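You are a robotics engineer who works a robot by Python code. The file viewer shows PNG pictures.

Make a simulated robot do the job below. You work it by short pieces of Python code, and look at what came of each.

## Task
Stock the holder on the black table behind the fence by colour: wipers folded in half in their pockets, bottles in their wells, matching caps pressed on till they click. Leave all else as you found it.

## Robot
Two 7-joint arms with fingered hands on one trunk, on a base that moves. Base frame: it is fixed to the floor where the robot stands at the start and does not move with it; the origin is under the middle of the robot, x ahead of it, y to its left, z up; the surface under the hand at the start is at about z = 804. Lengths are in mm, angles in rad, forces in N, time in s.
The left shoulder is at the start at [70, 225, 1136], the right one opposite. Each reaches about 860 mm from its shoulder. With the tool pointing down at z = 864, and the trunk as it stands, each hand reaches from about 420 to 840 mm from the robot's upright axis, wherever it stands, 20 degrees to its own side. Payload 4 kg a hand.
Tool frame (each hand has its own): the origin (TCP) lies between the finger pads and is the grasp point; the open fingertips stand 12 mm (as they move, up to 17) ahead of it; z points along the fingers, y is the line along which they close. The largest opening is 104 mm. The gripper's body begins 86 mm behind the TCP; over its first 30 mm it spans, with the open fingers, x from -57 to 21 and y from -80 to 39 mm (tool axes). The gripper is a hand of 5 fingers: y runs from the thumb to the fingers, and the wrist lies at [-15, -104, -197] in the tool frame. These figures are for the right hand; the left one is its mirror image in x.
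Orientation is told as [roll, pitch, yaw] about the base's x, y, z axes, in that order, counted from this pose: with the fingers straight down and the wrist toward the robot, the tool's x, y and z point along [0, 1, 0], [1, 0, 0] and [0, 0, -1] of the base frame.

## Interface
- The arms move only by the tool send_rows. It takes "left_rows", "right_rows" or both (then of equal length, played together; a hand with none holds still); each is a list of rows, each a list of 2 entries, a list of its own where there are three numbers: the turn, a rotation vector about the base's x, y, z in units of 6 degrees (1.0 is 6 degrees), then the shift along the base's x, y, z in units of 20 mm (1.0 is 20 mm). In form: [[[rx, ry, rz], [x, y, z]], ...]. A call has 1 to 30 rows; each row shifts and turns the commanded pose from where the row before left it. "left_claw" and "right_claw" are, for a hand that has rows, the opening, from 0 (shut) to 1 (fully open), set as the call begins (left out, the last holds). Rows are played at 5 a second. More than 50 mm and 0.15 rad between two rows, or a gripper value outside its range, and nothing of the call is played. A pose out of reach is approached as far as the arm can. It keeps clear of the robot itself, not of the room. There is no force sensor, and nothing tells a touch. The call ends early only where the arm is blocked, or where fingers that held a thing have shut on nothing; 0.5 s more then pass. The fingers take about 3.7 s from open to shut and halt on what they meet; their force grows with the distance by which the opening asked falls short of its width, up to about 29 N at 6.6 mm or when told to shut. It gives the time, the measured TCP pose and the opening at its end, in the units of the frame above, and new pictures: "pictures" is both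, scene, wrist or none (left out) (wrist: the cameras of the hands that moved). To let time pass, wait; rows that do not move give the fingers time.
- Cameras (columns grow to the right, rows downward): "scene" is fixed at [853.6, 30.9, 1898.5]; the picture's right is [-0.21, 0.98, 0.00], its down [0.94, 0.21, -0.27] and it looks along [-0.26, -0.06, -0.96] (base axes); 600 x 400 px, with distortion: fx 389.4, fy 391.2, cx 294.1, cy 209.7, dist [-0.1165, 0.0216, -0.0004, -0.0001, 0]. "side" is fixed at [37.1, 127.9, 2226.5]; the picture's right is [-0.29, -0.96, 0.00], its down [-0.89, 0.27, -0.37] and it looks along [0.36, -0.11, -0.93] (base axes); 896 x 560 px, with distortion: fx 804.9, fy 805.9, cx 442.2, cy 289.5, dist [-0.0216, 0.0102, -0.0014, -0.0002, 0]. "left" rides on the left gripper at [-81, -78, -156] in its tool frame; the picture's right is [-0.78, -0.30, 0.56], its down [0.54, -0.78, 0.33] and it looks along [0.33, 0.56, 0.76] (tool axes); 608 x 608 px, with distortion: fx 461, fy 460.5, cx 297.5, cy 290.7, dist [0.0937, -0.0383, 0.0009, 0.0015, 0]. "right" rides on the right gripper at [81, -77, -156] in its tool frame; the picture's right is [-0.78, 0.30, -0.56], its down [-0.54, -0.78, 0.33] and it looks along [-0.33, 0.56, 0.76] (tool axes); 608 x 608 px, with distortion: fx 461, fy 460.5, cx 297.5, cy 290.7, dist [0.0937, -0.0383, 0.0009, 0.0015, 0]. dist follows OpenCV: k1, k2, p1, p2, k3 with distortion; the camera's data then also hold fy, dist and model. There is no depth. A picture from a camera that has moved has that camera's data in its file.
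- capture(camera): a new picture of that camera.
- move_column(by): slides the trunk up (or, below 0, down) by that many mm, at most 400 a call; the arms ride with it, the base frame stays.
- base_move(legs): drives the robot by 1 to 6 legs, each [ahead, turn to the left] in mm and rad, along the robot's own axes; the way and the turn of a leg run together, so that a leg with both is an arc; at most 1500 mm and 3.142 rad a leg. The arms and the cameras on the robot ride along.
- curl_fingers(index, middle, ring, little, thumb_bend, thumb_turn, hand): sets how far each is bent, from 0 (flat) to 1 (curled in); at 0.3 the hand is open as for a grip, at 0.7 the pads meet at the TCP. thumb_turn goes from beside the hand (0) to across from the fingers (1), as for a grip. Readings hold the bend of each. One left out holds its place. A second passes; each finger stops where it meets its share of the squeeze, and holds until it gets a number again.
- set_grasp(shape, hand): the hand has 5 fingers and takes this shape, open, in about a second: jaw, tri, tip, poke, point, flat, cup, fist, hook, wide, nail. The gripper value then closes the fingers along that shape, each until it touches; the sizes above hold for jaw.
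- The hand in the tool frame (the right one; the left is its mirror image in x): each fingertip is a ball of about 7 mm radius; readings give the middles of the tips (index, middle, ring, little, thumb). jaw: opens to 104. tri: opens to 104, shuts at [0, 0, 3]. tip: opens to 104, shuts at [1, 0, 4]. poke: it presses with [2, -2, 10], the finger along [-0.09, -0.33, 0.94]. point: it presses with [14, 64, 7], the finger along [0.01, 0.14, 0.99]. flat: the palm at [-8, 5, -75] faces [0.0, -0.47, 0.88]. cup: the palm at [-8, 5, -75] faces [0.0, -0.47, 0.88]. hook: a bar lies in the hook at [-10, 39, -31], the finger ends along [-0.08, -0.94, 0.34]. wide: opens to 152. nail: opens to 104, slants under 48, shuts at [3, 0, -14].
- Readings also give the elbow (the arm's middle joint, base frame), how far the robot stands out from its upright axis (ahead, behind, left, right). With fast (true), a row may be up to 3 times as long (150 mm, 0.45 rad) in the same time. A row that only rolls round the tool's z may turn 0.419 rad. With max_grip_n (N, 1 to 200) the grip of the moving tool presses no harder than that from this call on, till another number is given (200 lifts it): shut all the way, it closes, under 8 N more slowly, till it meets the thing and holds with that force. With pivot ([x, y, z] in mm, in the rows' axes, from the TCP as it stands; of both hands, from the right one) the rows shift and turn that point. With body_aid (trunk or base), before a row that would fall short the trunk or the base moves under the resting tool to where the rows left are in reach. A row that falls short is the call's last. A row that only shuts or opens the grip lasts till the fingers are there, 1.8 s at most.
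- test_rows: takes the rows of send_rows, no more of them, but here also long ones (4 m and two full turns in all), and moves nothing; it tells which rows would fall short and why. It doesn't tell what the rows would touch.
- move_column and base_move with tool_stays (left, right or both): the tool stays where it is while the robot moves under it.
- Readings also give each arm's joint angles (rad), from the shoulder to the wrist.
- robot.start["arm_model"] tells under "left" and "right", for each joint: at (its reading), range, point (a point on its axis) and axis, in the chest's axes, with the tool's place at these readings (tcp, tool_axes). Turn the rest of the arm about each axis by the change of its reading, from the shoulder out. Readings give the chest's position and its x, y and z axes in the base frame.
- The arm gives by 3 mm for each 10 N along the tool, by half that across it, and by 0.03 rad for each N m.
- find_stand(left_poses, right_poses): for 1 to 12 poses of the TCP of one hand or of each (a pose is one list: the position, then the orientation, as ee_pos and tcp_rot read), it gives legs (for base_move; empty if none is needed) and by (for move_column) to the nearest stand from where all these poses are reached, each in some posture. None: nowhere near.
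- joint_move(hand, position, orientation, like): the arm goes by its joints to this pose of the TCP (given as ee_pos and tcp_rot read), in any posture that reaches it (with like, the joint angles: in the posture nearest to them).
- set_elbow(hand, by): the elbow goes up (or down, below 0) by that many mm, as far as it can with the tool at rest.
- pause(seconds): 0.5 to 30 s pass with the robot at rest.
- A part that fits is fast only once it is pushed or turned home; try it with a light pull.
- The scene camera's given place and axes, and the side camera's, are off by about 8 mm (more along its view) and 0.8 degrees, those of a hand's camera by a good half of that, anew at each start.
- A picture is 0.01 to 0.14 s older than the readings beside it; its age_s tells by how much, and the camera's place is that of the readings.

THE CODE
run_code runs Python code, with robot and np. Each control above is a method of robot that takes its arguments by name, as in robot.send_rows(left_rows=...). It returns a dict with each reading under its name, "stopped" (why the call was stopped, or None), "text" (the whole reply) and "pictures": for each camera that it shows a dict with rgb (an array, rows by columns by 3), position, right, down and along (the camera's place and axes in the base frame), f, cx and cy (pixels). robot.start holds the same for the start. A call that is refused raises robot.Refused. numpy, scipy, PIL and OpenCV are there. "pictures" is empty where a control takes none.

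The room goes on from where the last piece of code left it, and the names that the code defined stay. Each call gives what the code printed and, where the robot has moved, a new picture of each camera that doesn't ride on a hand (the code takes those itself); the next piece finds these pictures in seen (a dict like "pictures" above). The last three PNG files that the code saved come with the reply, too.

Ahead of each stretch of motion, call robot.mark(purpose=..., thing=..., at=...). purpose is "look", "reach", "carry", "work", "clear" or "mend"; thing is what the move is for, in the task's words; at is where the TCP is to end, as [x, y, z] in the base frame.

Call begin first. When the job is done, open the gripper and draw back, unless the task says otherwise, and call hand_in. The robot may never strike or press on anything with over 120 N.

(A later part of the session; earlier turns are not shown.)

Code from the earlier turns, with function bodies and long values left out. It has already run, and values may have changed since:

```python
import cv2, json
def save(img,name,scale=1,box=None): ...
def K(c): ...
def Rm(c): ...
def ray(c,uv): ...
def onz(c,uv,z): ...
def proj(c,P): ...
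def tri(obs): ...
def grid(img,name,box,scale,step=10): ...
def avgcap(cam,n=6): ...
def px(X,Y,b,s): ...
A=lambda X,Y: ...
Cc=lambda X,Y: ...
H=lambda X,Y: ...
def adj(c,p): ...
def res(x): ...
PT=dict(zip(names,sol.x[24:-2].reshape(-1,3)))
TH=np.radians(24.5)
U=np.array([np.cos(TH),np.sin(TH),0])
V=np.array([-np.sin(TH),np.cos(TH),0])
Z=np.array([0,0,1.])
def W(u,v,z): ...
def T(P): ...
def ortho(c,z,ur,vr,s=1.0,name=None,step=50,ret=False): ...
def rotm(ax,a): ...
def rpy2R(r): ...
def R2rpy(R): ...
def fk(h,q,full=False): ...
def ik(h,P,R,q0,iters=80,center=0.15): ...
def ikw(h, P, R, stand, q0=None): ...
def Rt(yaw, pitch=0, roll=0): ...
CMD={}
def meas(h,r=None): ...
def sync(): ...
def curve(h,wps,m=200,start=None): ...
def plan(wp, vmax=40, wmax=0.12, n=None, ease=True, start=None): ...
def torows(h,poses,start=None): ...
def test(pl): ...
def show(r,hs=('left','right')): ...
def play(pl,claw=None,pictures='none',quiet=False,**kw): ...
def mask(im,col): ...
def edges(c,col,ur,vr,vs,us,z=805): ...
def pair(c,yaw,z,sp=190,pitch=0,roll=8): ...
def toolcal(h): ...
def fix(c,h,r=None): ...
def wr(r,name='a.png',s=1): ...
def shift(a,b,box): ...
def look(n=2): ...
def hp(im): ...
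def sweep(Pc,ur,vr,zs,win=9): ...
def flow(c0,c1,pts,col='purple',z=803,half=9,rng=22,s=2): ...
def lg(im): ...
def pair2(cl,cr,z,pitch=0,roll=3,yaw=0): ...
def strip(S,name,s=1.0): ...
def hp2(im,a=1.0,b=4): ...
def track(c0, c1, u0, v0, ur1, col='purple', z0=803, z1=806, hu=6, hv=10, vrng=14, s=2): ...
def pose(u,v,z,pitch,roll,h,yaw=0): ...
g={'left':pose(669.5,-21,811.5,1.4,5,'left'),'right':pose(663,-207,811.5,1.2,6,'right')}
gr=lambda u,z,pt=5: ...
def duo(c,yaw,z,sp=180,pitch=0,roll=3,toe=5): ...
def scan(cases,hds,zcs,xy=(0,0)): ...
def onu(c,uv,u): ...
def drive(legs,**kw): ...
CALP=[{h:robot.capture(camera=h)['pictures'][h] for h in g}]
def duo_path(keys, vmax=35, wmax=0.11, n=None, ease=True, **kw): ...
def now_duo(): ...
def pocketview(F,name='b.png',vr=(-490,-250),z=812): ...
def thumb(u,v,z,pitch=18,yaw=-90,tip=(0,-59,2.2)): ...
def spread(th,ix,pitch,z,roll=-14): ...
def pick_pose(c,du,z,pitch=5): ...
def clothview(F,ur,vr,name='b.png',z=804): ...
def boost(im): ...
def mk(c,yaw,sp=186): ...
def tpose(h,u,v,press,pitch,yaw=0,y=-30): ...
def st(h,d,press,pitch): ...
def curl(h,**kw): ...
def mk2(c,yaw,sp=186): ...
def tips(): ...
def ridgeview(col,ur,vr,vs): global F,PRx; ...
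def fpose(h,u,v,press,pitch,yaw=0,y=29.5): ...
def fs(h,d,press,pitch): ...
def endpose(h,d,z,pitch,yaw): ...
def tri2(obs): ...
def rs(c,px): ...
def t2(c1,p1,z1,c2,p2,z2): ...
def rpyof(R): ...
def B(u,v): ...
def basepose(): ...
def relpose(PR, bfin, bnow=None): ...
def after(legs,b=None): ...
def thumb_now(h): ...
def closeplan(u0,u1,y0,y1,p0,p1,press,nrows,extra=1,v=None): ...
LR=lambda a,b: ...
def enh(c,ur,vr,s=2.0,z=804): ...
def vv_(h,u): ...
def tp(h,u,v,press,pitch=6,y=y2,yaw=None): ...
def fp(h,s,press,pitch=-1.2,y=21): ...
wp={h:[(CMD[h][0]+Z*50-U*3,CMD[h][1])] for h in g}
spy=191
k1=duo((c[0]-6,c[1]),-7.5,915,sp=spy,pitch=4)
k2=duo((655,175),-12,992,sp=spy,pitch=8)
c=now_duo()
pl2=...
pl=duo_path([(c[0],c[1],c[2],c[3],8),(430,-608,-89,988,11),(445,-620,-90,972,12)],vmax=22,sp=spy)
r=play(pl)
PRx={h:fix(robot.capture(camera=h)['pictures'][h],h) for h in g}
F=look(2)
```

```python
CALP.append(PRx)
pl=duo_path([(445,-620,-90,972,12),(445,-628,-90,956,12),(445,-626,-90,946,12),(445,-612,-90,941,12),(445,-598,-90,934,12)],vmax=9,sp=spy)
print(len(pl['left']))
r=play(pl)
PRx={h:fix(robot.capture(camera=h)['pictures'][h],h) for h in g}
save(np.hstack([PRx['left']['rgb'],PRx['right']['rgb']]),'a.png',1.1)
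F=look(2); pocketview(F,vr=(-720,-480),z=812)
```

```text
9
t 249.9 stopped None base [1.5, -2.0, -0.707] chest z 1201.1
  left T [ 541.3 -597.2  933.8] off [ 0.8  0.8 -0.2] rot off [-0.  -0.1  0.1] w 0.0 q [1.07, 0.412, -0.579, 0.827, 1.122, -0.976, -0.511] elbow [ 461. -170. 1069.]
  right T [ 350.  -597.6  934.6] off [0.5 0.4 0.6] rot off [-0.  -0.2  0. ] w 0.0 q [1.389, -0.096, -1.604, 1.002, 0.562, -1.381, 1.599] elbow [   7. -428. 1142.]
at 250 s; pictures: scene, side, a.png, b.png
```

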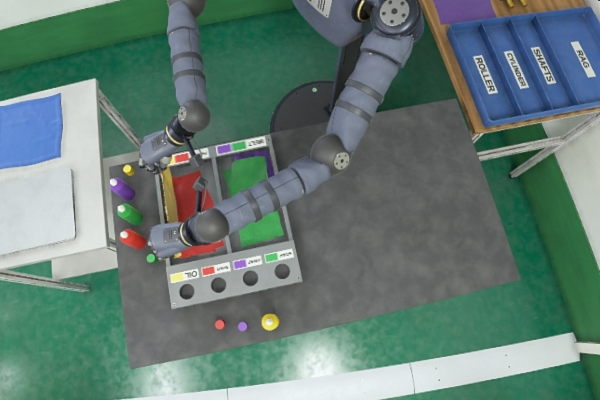

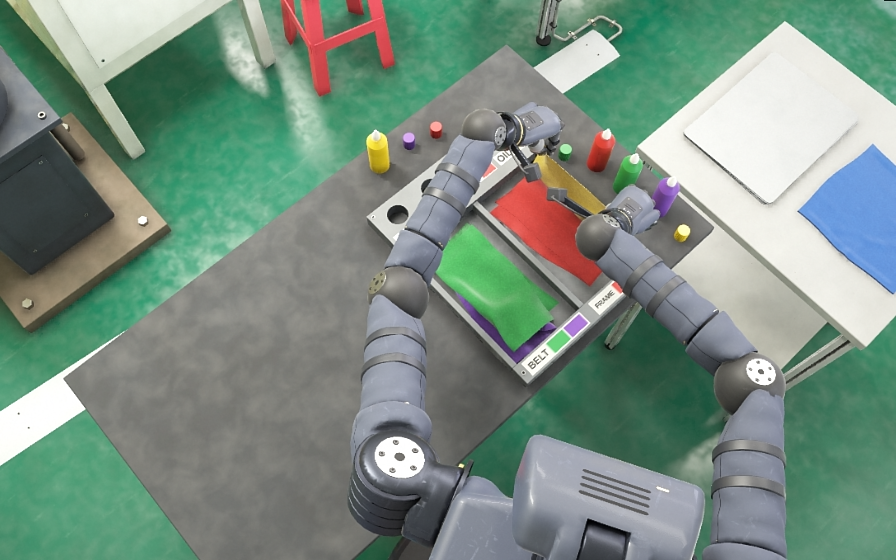

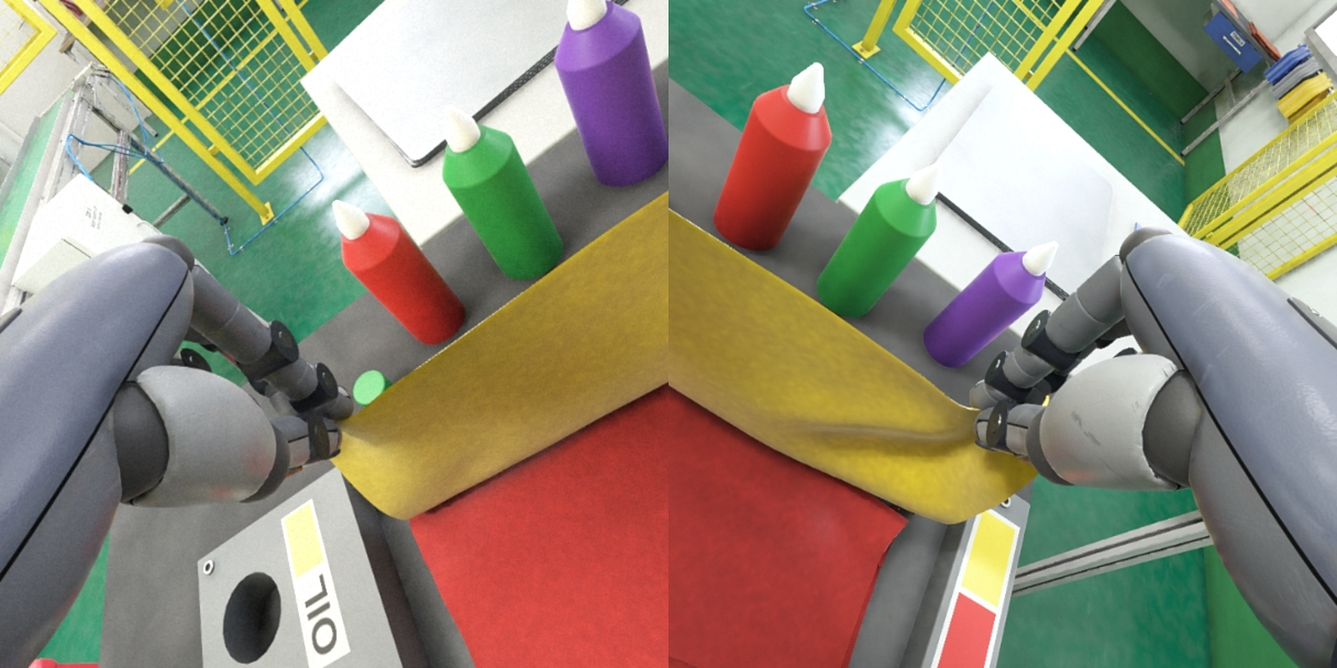

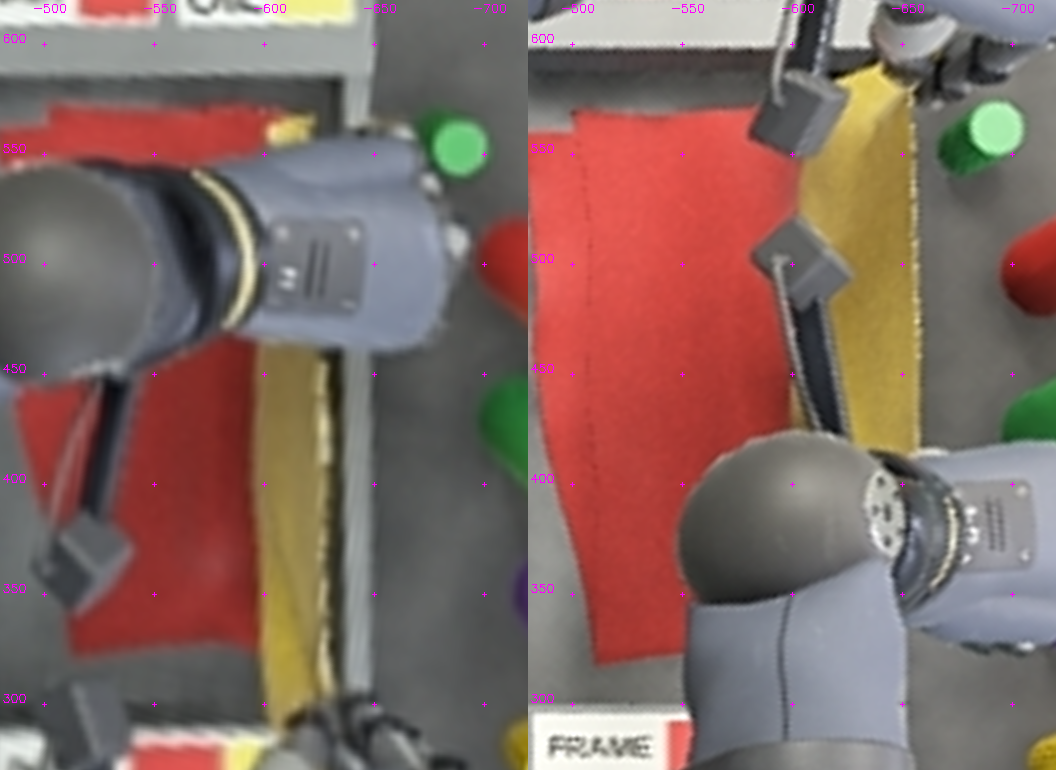

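```python
pl=duo_path([(445,-598,-90,934,12),(445,-610,-90,923,12),(445,-616,-90,913,12),(445,-606,-90,903,12),(445,-590,-90,892,13)],vmax=8,sp=spy)
print(len(pl['left']))
r=play(pl)
PRx={h:fix(robot.capture(camera=h)['pictures'][h],h) for h in g}
save(np.hstack([PRx['left']['rgb'],PRx['right']['rgb']]),'a.png',1.1)
F=look(2); pocketview(F,vr=(-720,-480),z=812)
```

```text
10
t 252.6 stopped None base [1.5, -2.0, -0.707] chest z 1201.2
  left T [ 541.  -589.3  891.6] off [ 0.5  0.7 -0.4] rot off [0.  0.1 0.1] w 0.0 q [0.99, 0.412, -0.555, 0.822, 1.141, -0.904, -0.574] elbow [ 456. -159. 1047.]
  right T [ 350.2 -589.5  891.9] off [ 0.7  0.5 -0.1] rot off [-0.2 -0.   0.1] w 0.0 q [1.314, -0.119, -1.639, 0.97, 0.485, -1.347, 1.651] elbow [  12. -418. 1117.]
at 253 s; pictures: scene, side, a.png, b.png
```

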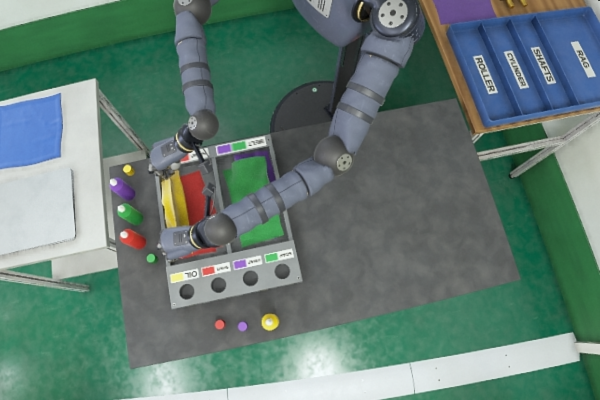

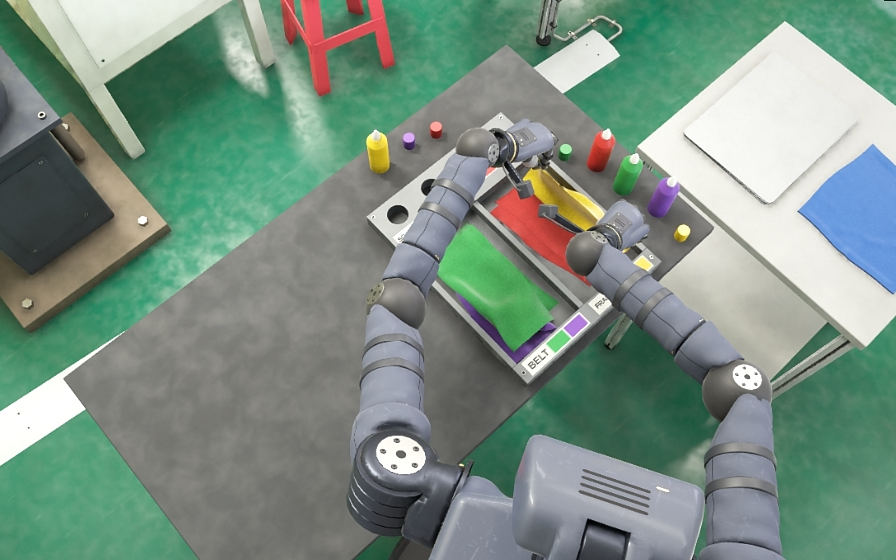

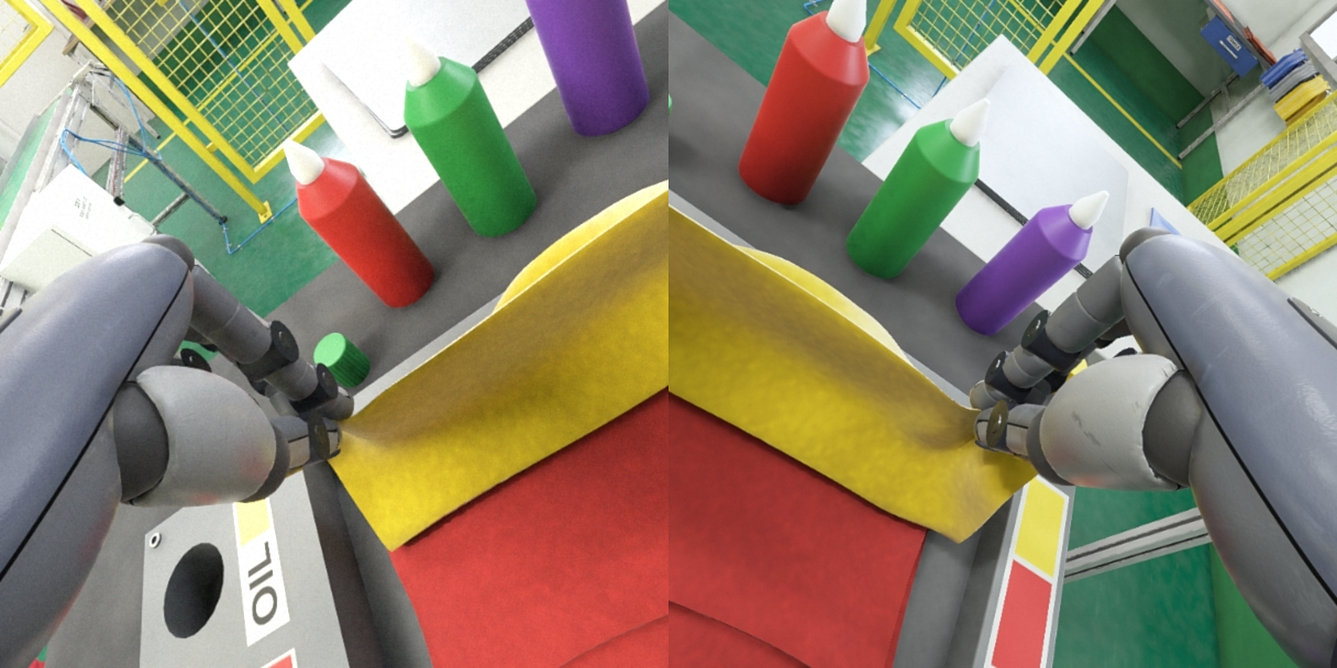

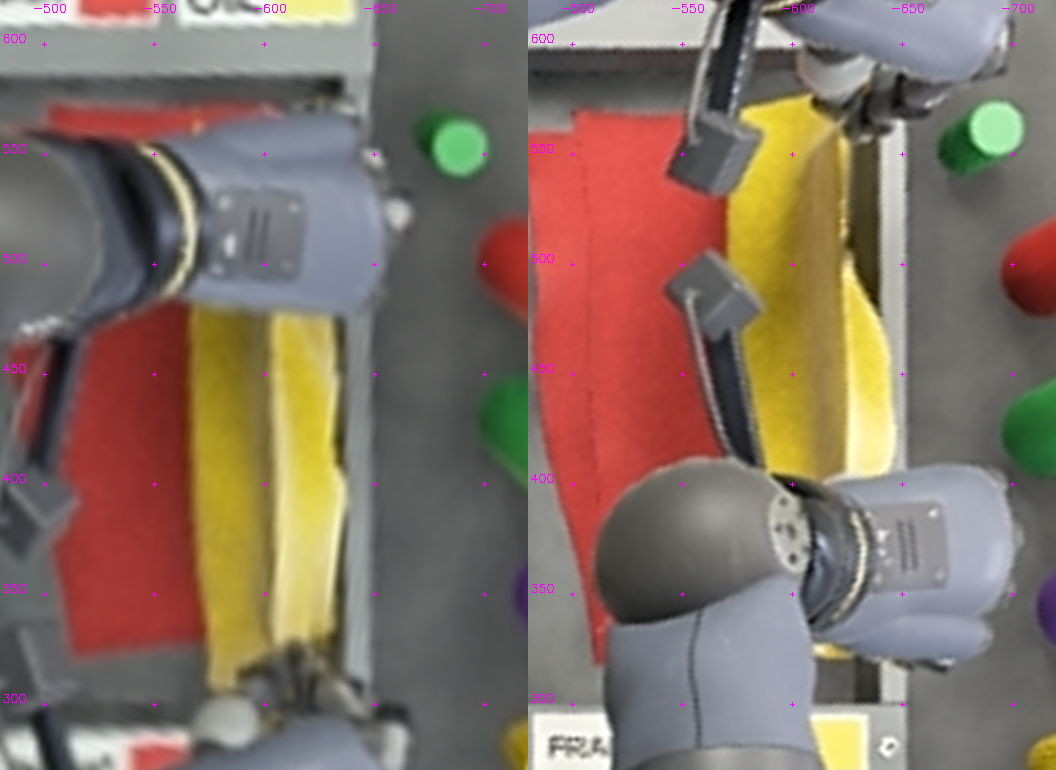

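```python
CALP.append(PRx)
pl=duo_path([(445,-590,-90,892,13),(445,-566,-90,873,14),(445,-545,-90,855,16),(445,-531,-90,843,18)],vmax=11,sp=spy)
r=play(pl)
PRx={h:fix(robot.capture(camera=h)['pictures'][h],h) for h in g}
save(np.hstack([PRx['left']['rgb'],PRx['right']['rgb']]),'a.png',1.1)
F=look(2); pocketview(F,vr=(-680,-440),z=814)
```

```text
t 254.8 stopped None base [1.5, -2.0, -0.707] chest z 1200.9
  left T [ 541.2 -530.3  843.4] off [0.7 0.7 0.4] rot off [0.  0.1 0.2] w 0.0 q [0.714, 0.56, -0.504, 1.108, 1.229, -0.771, -0.588] elbow [470. -80. 997.]
  right T [ 350.2 -530.8  843.4] off [0.7 0.2 0.4] rot off [ 0.1 -0.1  0.3] w 0.0 q [1.148, -0.154, -1.642, 1.068, 0.236, -1.47, 1.773] elbow [  13. -396. 1067.]
at 255 s; pictures: scene, side, a.png, b.png
```

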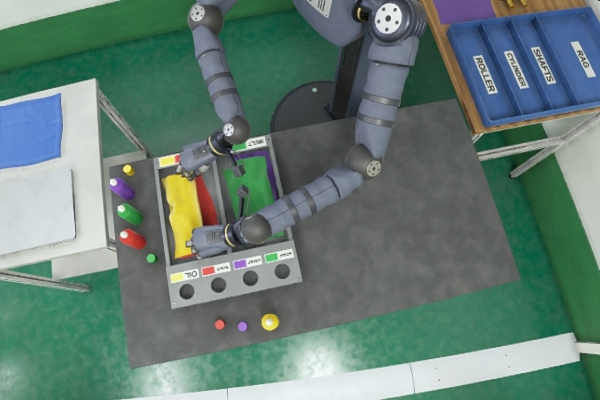

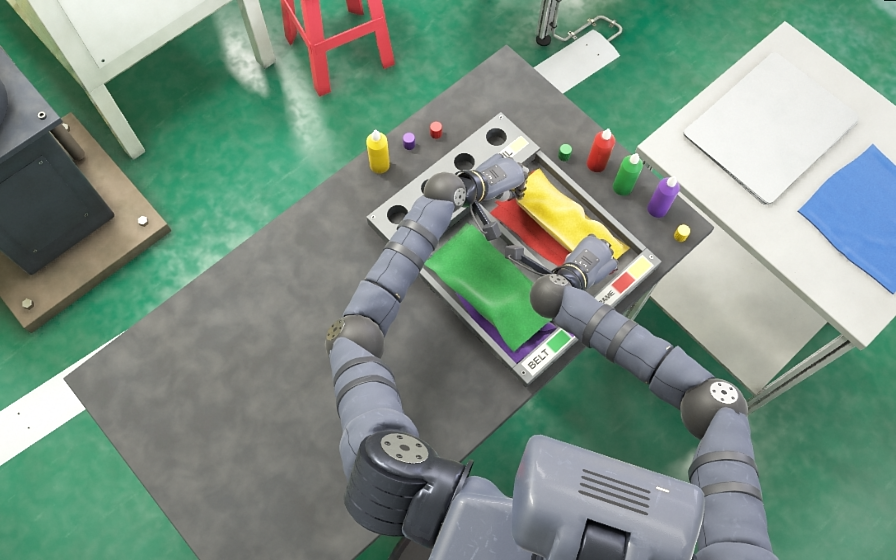

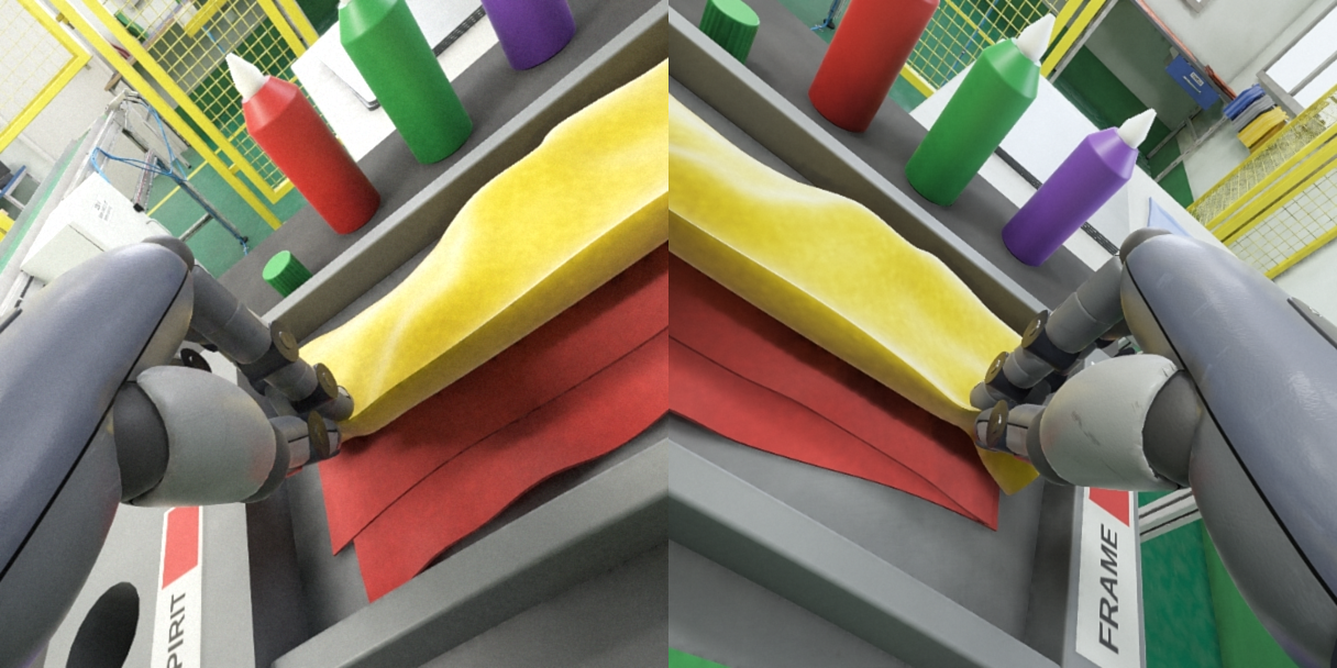

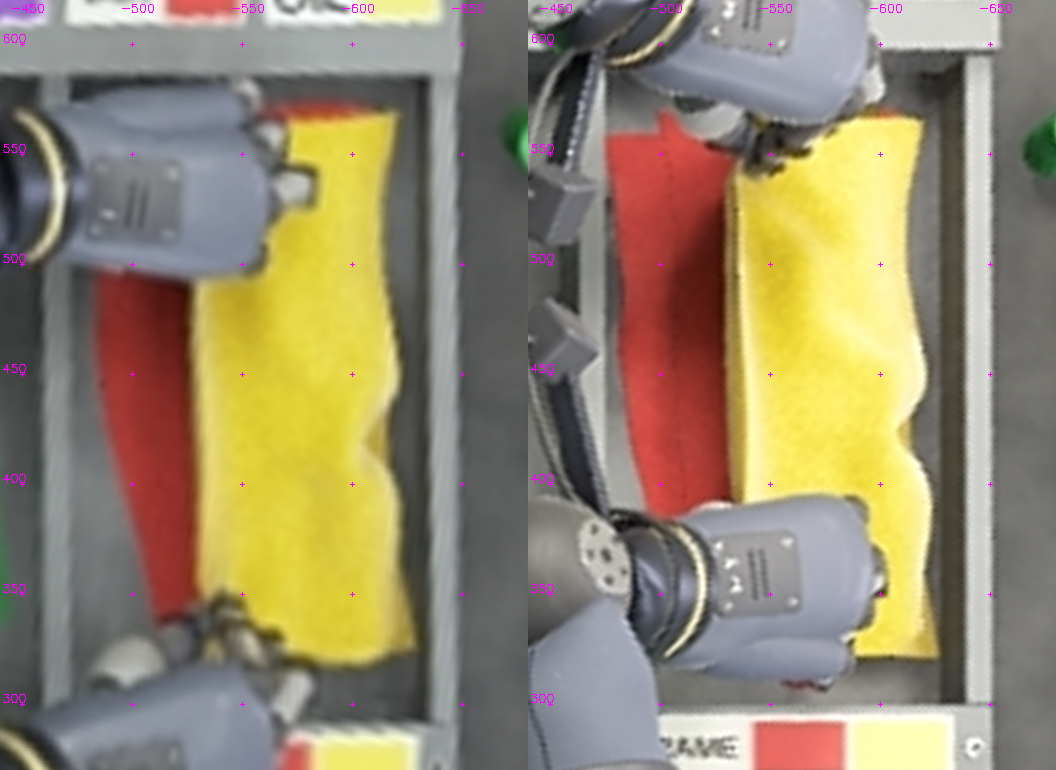

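```python
robot.mark(purpose='mend',thing='yellow wiper',at=[float(x) for x in W(541,-507,840)])
pl=duo_path([(445,-531,-90,843,18),(445,-548,-90,880,15),(445,-561,-90,902,13)],vmax=14,sp=spy)
pl2=duo_path([(445,-561,-90,902,13),(445,-546,-90,893,14),(445,-528,-90,874,15),(445,-513,-90,855,17),(445,-507,-90,840,18)],vmax=11,sp=spy)
pl={h:pl[h]+pl2[h] for h in g}; print(len(pl['left']))
r=play(pl)
PRx={h:fix(robot.capture(camera=h)['pictures'][h],h) for h in g}
save(np.hstack([PRx['left']['rgb'],PRx['right']['rgb']]),'a.png',1.1)
F=look(2); pocketview(F,vr=(-680,-440),z=814)
```

```text
17
t 258.7 stopped None base [1.5, -2.0, -0.707] chest z 1201.5
  left T [ 541.3 -506.4  840.7] off [0.8 0.6 0.7] rot off [-0.1  0.2  0.1] w 0.0 q [0.639, 0.613, -0.476, 1.204, 1.234, -0.771, -0.564] elbow [474. -55. 991.]
  right T [ 350.3 -506.3  840.5] off [0.8 0.7 0.5] rot off [0.3 0.2 0. ] w 0.0 q [1.096, -0.164, -1.6, 1.114, 0.173, -1.534, 1.765] elbow [  13. -387. 1054.]
at 259 s; pictures: scene, side, a.png, b.png
```

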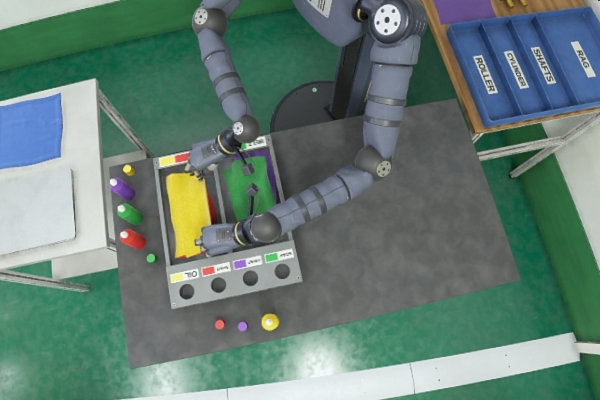

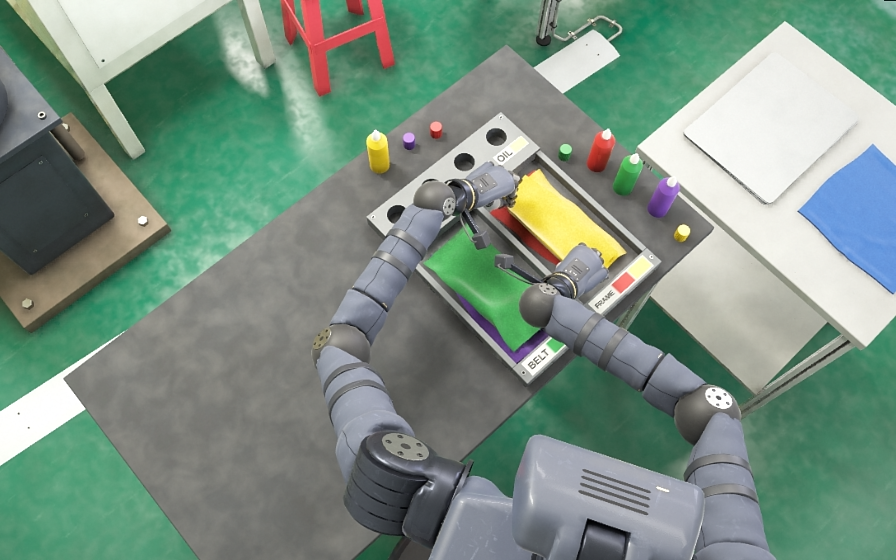

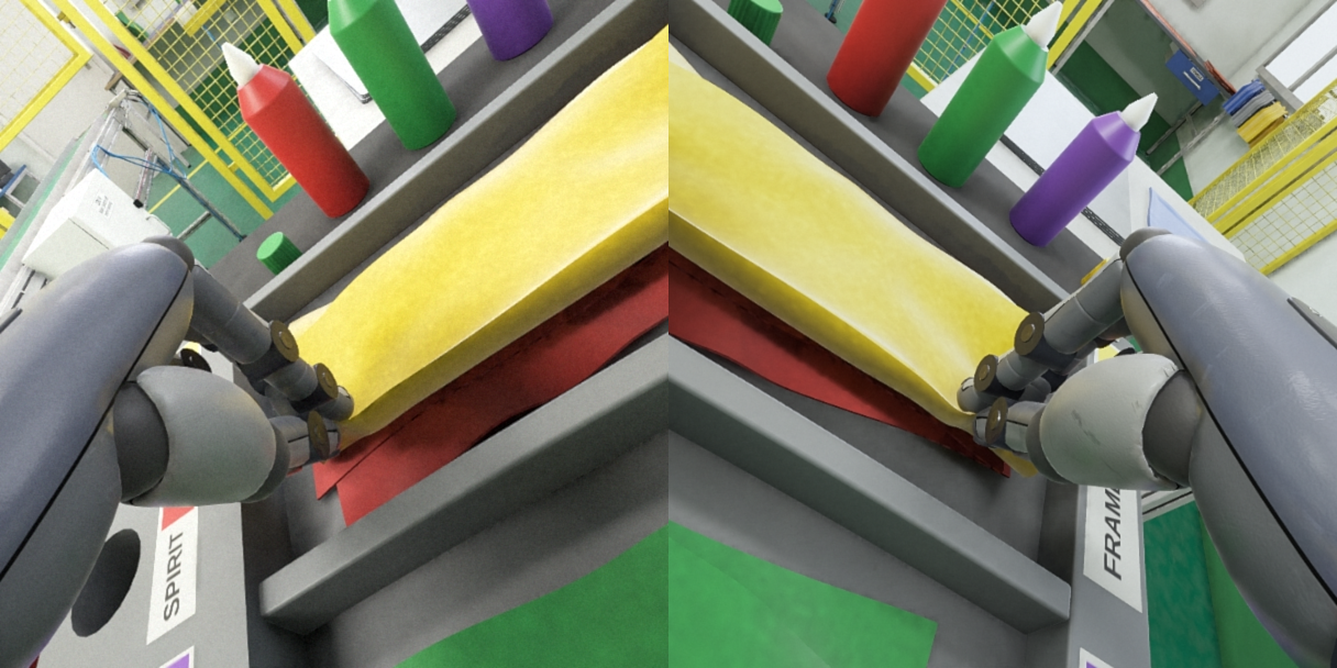

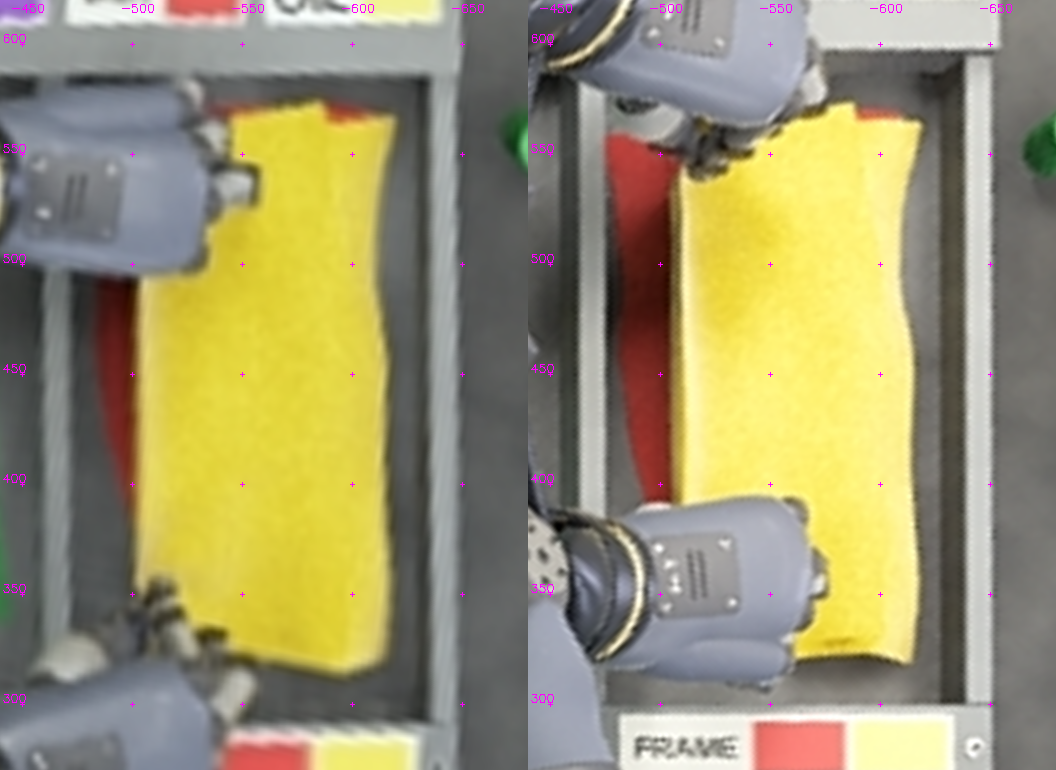

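```python
robot.mark(purpose='clear',thing='yellow wiper',at=[float(x) for x in W(541,-525,905)])
kk=np.array([(445,-509,-90,836,18),(445,-513,-90.5,833,17),(445,-517,-91,832,16),(445,-519,-91.3,832,15)])
ps=[duo((a[0],a[1]),a[2],a[3],pitch=a[4],sp=spy) for a in kk]; pl={h:[p[h] for p in ps] for h in g}
r=play(pl)
F=look(2); pocketview(F,'c.png',vr=(-680,-440),z=814)
kk=np.array([(445,-519,-91.3,832,15),(445,-519,-91.3,833,14),(445,-519,-91.3,837,13),(445,-520,-91,844,12),(445,-521,-91,854,11),(445,-523,-90.5,868,10),(445,-526,-90,884,9),(445,-529,-90,898,8),(445,-531,-90,905,8)])
ps=[duo((a[0],a[1]),a[2],a[3],pitch=a[4],sp=spy) for a in kk]; pl={h:[p[h] for p in ps] for h in g}
r=play(pl,{'left':0.43,'right':0.43})
PRx={h:fix(robot.capture(camera=h)['pictures'][h],h) for h in g}
save(np.hstack([PRx['left']['rgb'],PRx['right']['rgb']]),'a.png',1.1)
F=look(2); pocketview(F,vr=(-680,-440),z=814)
```

```text
t 260.2 stopped None base [1.5, -2.0, -0.707] chest z 1201.5
  left T [ 540.4 -520.7  832.7] off [-0.   0.5  0.7] rot off [-0.2 -0.2 -0.2] w 0.0 q [0.716, 0.562, -0.511, 1.089, 1.234, -0.815, -0.616] elbow [470. -80. 998.]
  right T [ 349.9 -516.   832.2] off [0.4 0.9 0.2] rot off [-0.1  0.   0.1] w 0.0 q [1.089, -0.171, -1.571, 1.054, 0.202, -1.494, 1.745] elbow [  14. -386. 1053.]
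t 263.2 stopped None base [1.5, -2.0, -0.707] chest z 1201.0
  left T [ 540.8 -530.4  905.9] off [0.3 0.6 0.9] rot off [-0.  -0.   0.1] w 44.4 q [0.895, 0.571, -0.572, 1.127, 1.114, -1.045, -0.377] elbow [ 485. -109. 1037.]
  right T [ 350.  -530.3  905.5] off [0.5 0.7 0.5] rot off [-0.1  0.1 -0.1] w 44.4 q [1.25, -0.108, -1.484, 1.147, 0.443, -1.538, 1.625] elbow [   6. -416. 1100.]
at 263 s; pictures: scene, side, c.png, a.png, b.png
```

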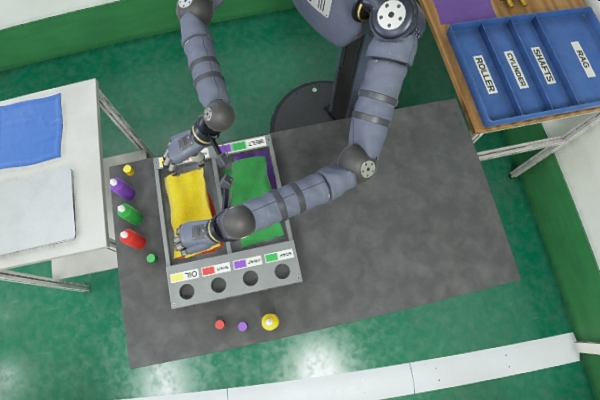

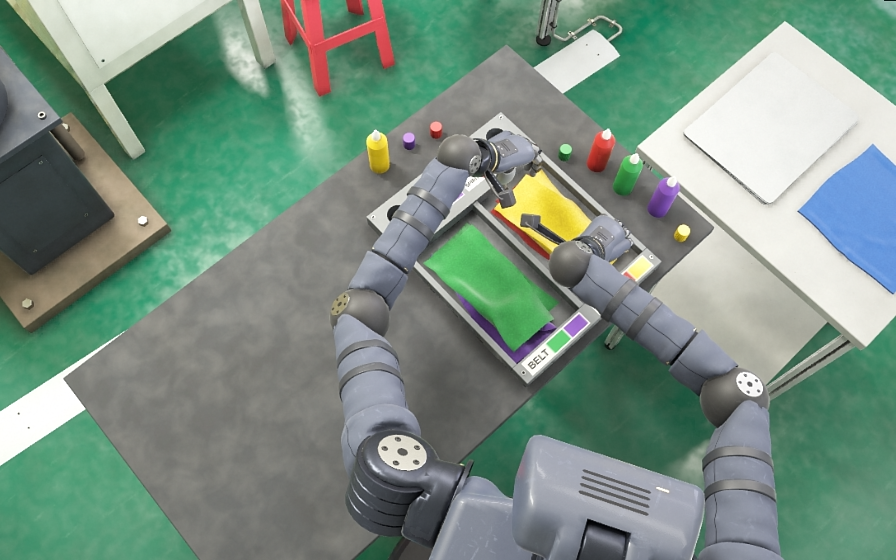

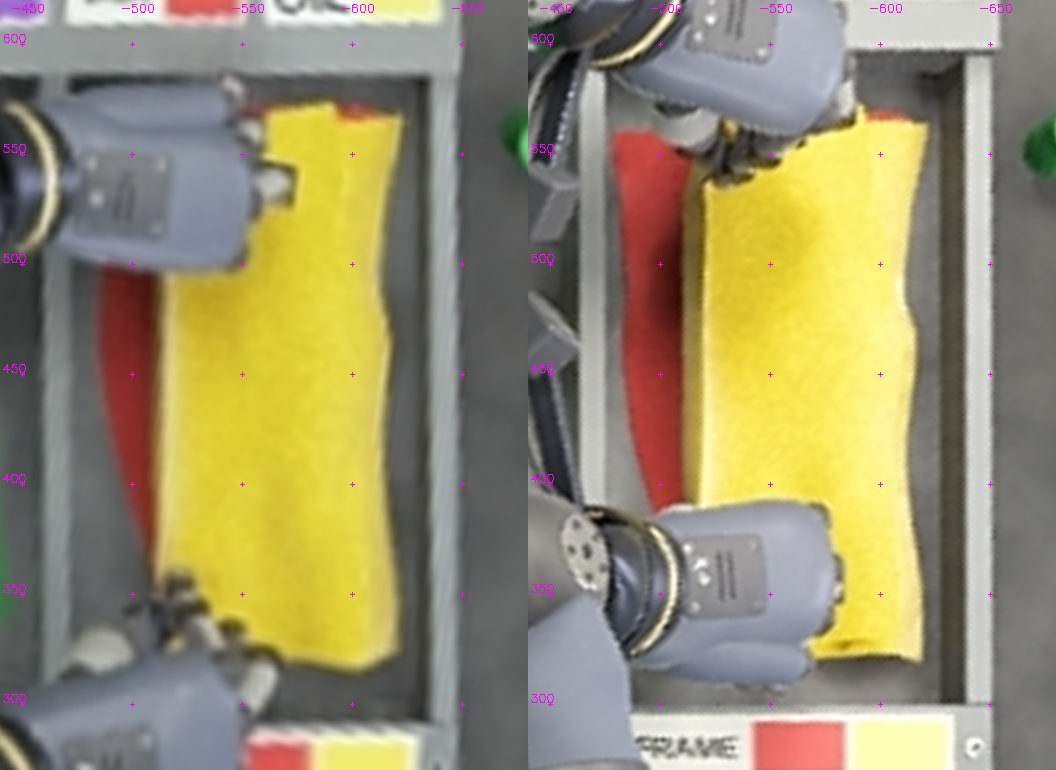

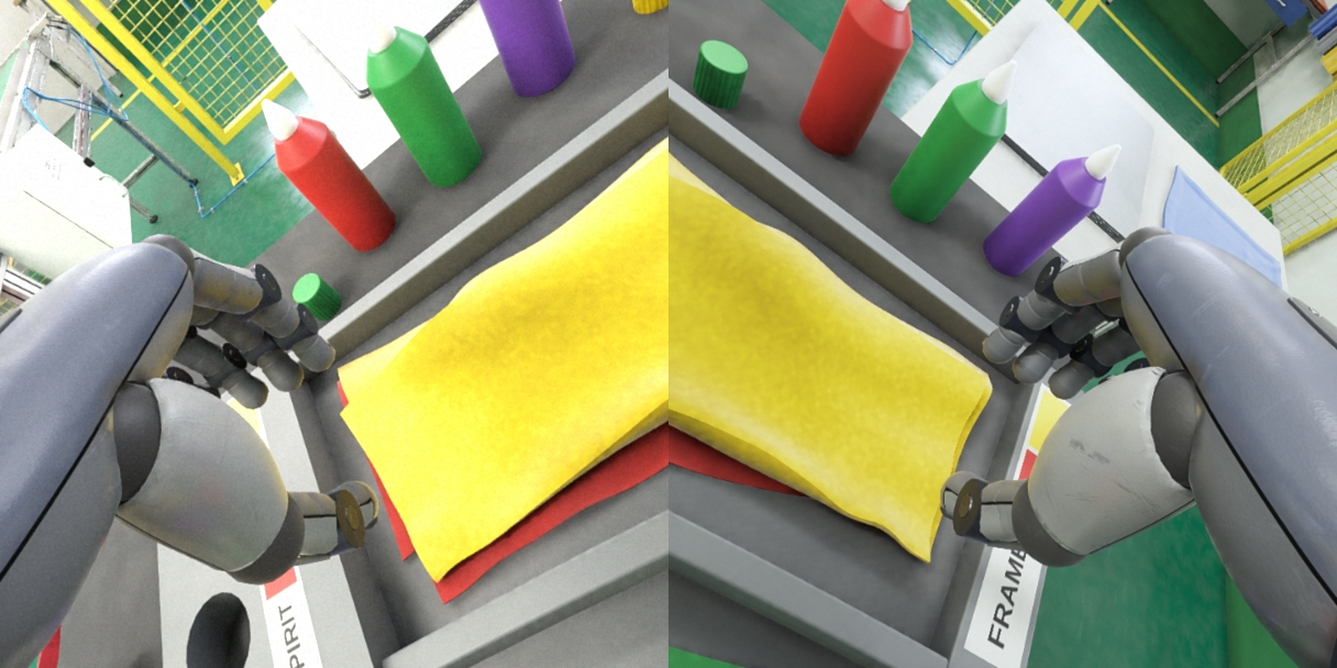

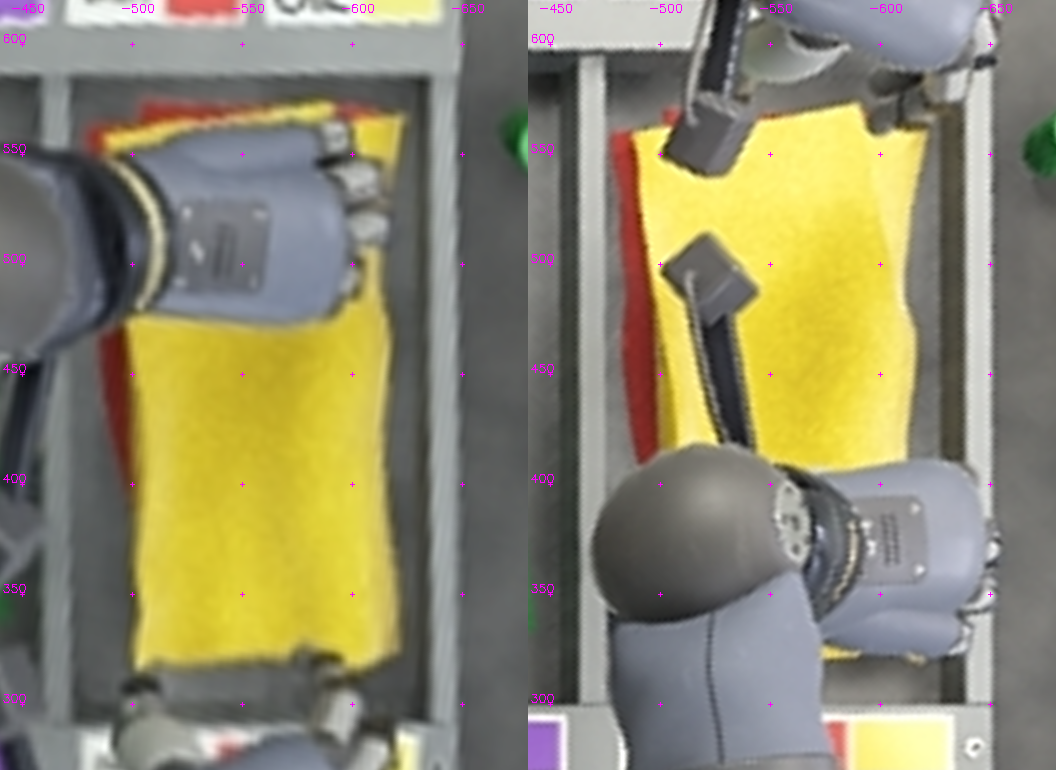

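```python
CALP.append(PRx)
print(len(CALP), [list(c.keys()) if isinstance(c,dict) else type(c) for c in CALP][:3])
print({k:T(v).round(1) for k,v in PT.items()})
PA={h:fix(avgcap(h,6),h) for h in g}
save(np.hstack([PA['left']['rgb'][0:310,220:608],PA['right']['rgb'][0:310,0:450]]),'a.png',2)
```

```text
14 [['left', 'right'], ['right', 'left'], ['left', 'right']]
{'wOIL': array([ 668. , -594.1,  835.8]), 'wSPI': array([ 668.7, -506.9,  835.9]), 'wRIN': array([ 668.7, -419.2,  836. ]), 'wSOA': array([ 668.1, -330.9,  835.9]), 'sFO': array([ 695.4, -634. ,  836. ]), 'sFS': array([ 695. , -291.4,  837.4]), 'sNS': array([ 277.9, -291.7,  833.4]), 'cR': array([ 771.6, -523.7,  828.9]), 'cP': array([ 787.7, -464. ,  831.4]), 'cG': array([ 557.3, -683.5,  825.9]), 'cY': array([ 276.4, -724.7,  831.3]), 'blkFS': array([ 704.7, -283. ,  835.9]), 'blkFO': array([ 705.4, -642.7,  836. ]), 'blkNO': array([ 590.4, -641.5,  836. ]), 'blkNS': array([ 589.8, -283.3,  835.9]), 'P_fr': array([ 797.6, -237.3,  803.8]), 'P_fl': array([797.8,  10.2, 804.1]), 'P_nr': array([ 546.9, -235. ,  803.9]), 'R_fr': array([ 509.5, -242.5,  803.9]), 'R_nr': array([ 258.4, -231.8,  803.9]), 'R_nl': array([266.3,  17.6, 803.8]), 'Y_fr': array([791.7,  44.9, 804. ]), 'Y_fl': array([803.6, 294.2, 804.2]), 'Y_nl': array([552.5, 309.9, 804.2]), 'Y_nr': array([539.7,  60.2, 804.3]), 'G_fr': array([515.9,  53.9, 804. ]), 'G_fl': array([510.5, 302.7, 804.1]), 'G_nr': array([264.2,  51.2, 804.1]), 'T_fl': array([837.1, 334.6, 802.7])}
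at 263 s; pictures: a.png
```

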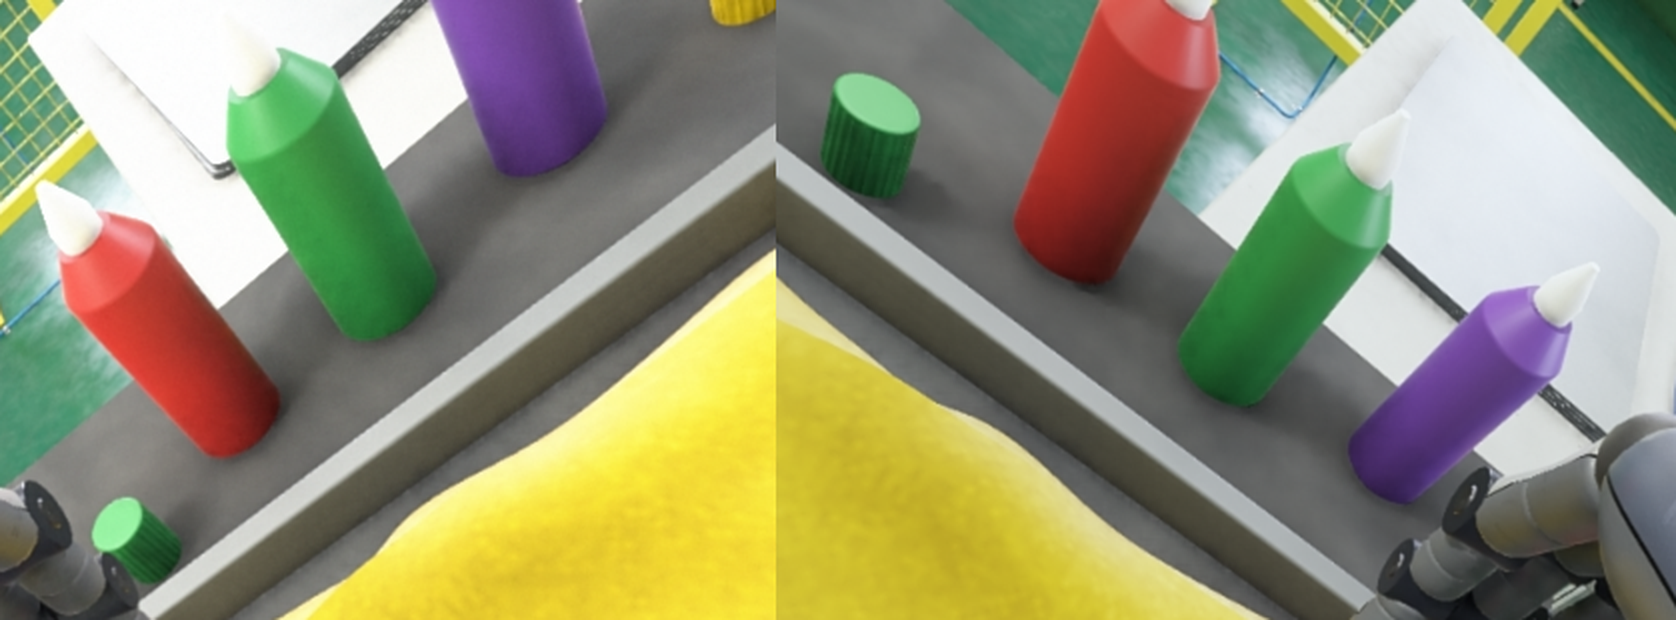

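```python
from scipy.optimize import least_squares
from scipy.ndimage import map_coordinates
ang=np.linspace(0,2*np.pi,72,endpoint=False)
def rings(u,v,prof):
    return np.vstack([W(u,v,z)+r_*(np.cos(ang)[:,None]*U+np.sin(ang)[:,None]*V) for r_,z in prof])
def hull(c,u,v,prof):
    p=proj(c,rings(u,v,prof)).astype(np.float32); return cv2.convexHull(p)[:,0,:].astype(float)
def sdist(H,pts):
    # signed distance to a convex polygon (outside>0)
    e=np.roll(H,-1,0)-H; L=np.linalg.norm(e,axis=1); k=L>1e-6; n=np.c_[e[k,1],-e[k,0]]/L[k,None]; Hk=H[k]
    if np.mean(np.sum((Hk-H.mean(0))*n,1))<0: n=-n
    return np.max(np.einsum('pkj,kj->pk',pts[:,None,:]-Hk[None],n),1)
def infront(c,P):
    Pc=Rm(c)@(P-np.array(c['position'])); return Pc[2]>30 and np.hypot(Pc[0],Pc[1])/Pc[2]<0.95
def edgepts(c,col,H,win=6,step=3):
    im=cv2.GaussianBlur(c['rgb'].astype(np.float32),(0,0),0.7); m=mask(c['rgb'],col).astype(np.float32)
    ch=im/(im.sum(2,keepdims=True)+20)
    Hc=np.vstack([H,H[:1]]); s=np.r_[0,np.cumsum(np.linalg.norm(np.diff(Hc,axis=0),axis=1))]; t=np.arange(0,s[-1],step)
    P=np.c_[np.interp(t,s,Hc[:,0]),np.interp(t,s,Hc[:,1])]; d=np.roll(P,-1,0)-np.roll(P,1,0); n=np.c_[d[:,1],-d[:,0]]; n/=np.linalg.norm(n,axis=1)[:,None]
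    if np.mean(np.sum((P-H.mean(0))*n,1))<0: n=-n
    out=[]; k=np.arange(-win,win+.01,0.25); hh,ww=m.shape
    for p,q in zip(P,n):
        L=p+k[:,None]*q
        if L.min()<1 or L[:,0].max()>ww-2 or L[:,1].max()>hh-2: continue
        mm=map_coordinates(m,[L[:,1],L[:,0]],order=1)
        if mm[:4].mean()<0.9 or mm[-4:].mean()>0.1: continue
        x=np.stack([map_coordinates(im[...,i],[L[:,1],L[:,0]],order=1) for i in range(3)],1)
        gmag=np.linalg.norm(np.gradient(x,axis=0),axis=1); j0=np.argmin(abs(np.cumsum(np.ones_like(mm))-mm.sum())); lo,hi=max(0,j0-6),min(len(k),j0+7)
        w=gmag[lo:hi]**4; out.append((L[lo:hi]*w[:,None]).sum(0)/w.sum())
    return np.array(out).reshape(-1,2)
def fitrev(views,col,x0,prof,free,iters=3,win=(7,4,3),verbose=False):
    x=np.array(x0,float)
    for it in range(iters):
        E=[]
        for c in views:
            if not infront(c,W(x[0],x[1],np.mean([z for _,z in prof(x)]))): continue
            e=edgepts(c,col,hull(c,x[0],x[1],prof(x)),win[it])
            if len(e)>12: E.append((c,e))
        def res(y):
            z=x.copy(); z[free]=y
            return np.concatenate([sdist(hull(c,z[0],z[1],prof(z)),e) for c,e in E])
        s=least_squares(res,x[free],loss='cauchy',f_scale=0.8,diff_step=None,x_scale=1,jac=lambda y:np.stack([(res(y+0.2*d)-res(y-0.2*d))/0.4 for d in np.eye(len(y))],1)); x[free]=s.x
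    return x,len(E),float(np.median(abs(s.fun))),E
VIEWS=[c for d in CALP[2:] for c in d.values()]
bprof=lambda x:[(x[2],804),(x[2],x[3]),(x[4],x[5])]
BOT={}
for col,uv in (('red',(497,-718)),('green',(423,-720)),('purple',(343,-735))):
    x,n,e,E=fitrev(VIEWS,col,[uv[0],uv[1],19,900,10,917],bprof,[0,1,2,3,4,5]); BOT[col]=x; print(col,x.round(1),n,round(e,2))
cprof=lambda x:[(x[2],804),(x[2],x[3])]
CAP={}
for col,uv in (('green',(557.3,-683.5)),('yellow',(276.4,-724.7)),('red',(771.6,-523.7)),('purple',(787.7,-464))):
    try:
        x,n,e,E=fitrev([c for d in CALP for c in d.values()],col,[uv[0],uv[1],11,829],cprof,[0,1,2,3]); CAP[col]=x; print('cap',col,x.round(1),n,round(e,2))
    except Exception as ex: print(col,ex)
```

```text
red [ 498.6 -722.5   19.7  891.9   12.1  904.8] 20 0.56
green [ 426.3 -722.    19.5  891.6    6.7  911.9] 20 0.55
purple [ 346.6 -737.9   19.6  891.7  -11.5  905. ] 19 0.46
cap green [ 554.8 -683.    11.7  829.5] 6 0.35
cap yellow [ 276.2 -726.8   12.4  827.1] 4 0.33
cap red [ 766.1 -518.     8.7  834. ] 3 0.55
cap purple [ 787.7 -462.1   11.8  828.4] 3 0.19
at 263 s; pictures: none, as the robot has not moved
```

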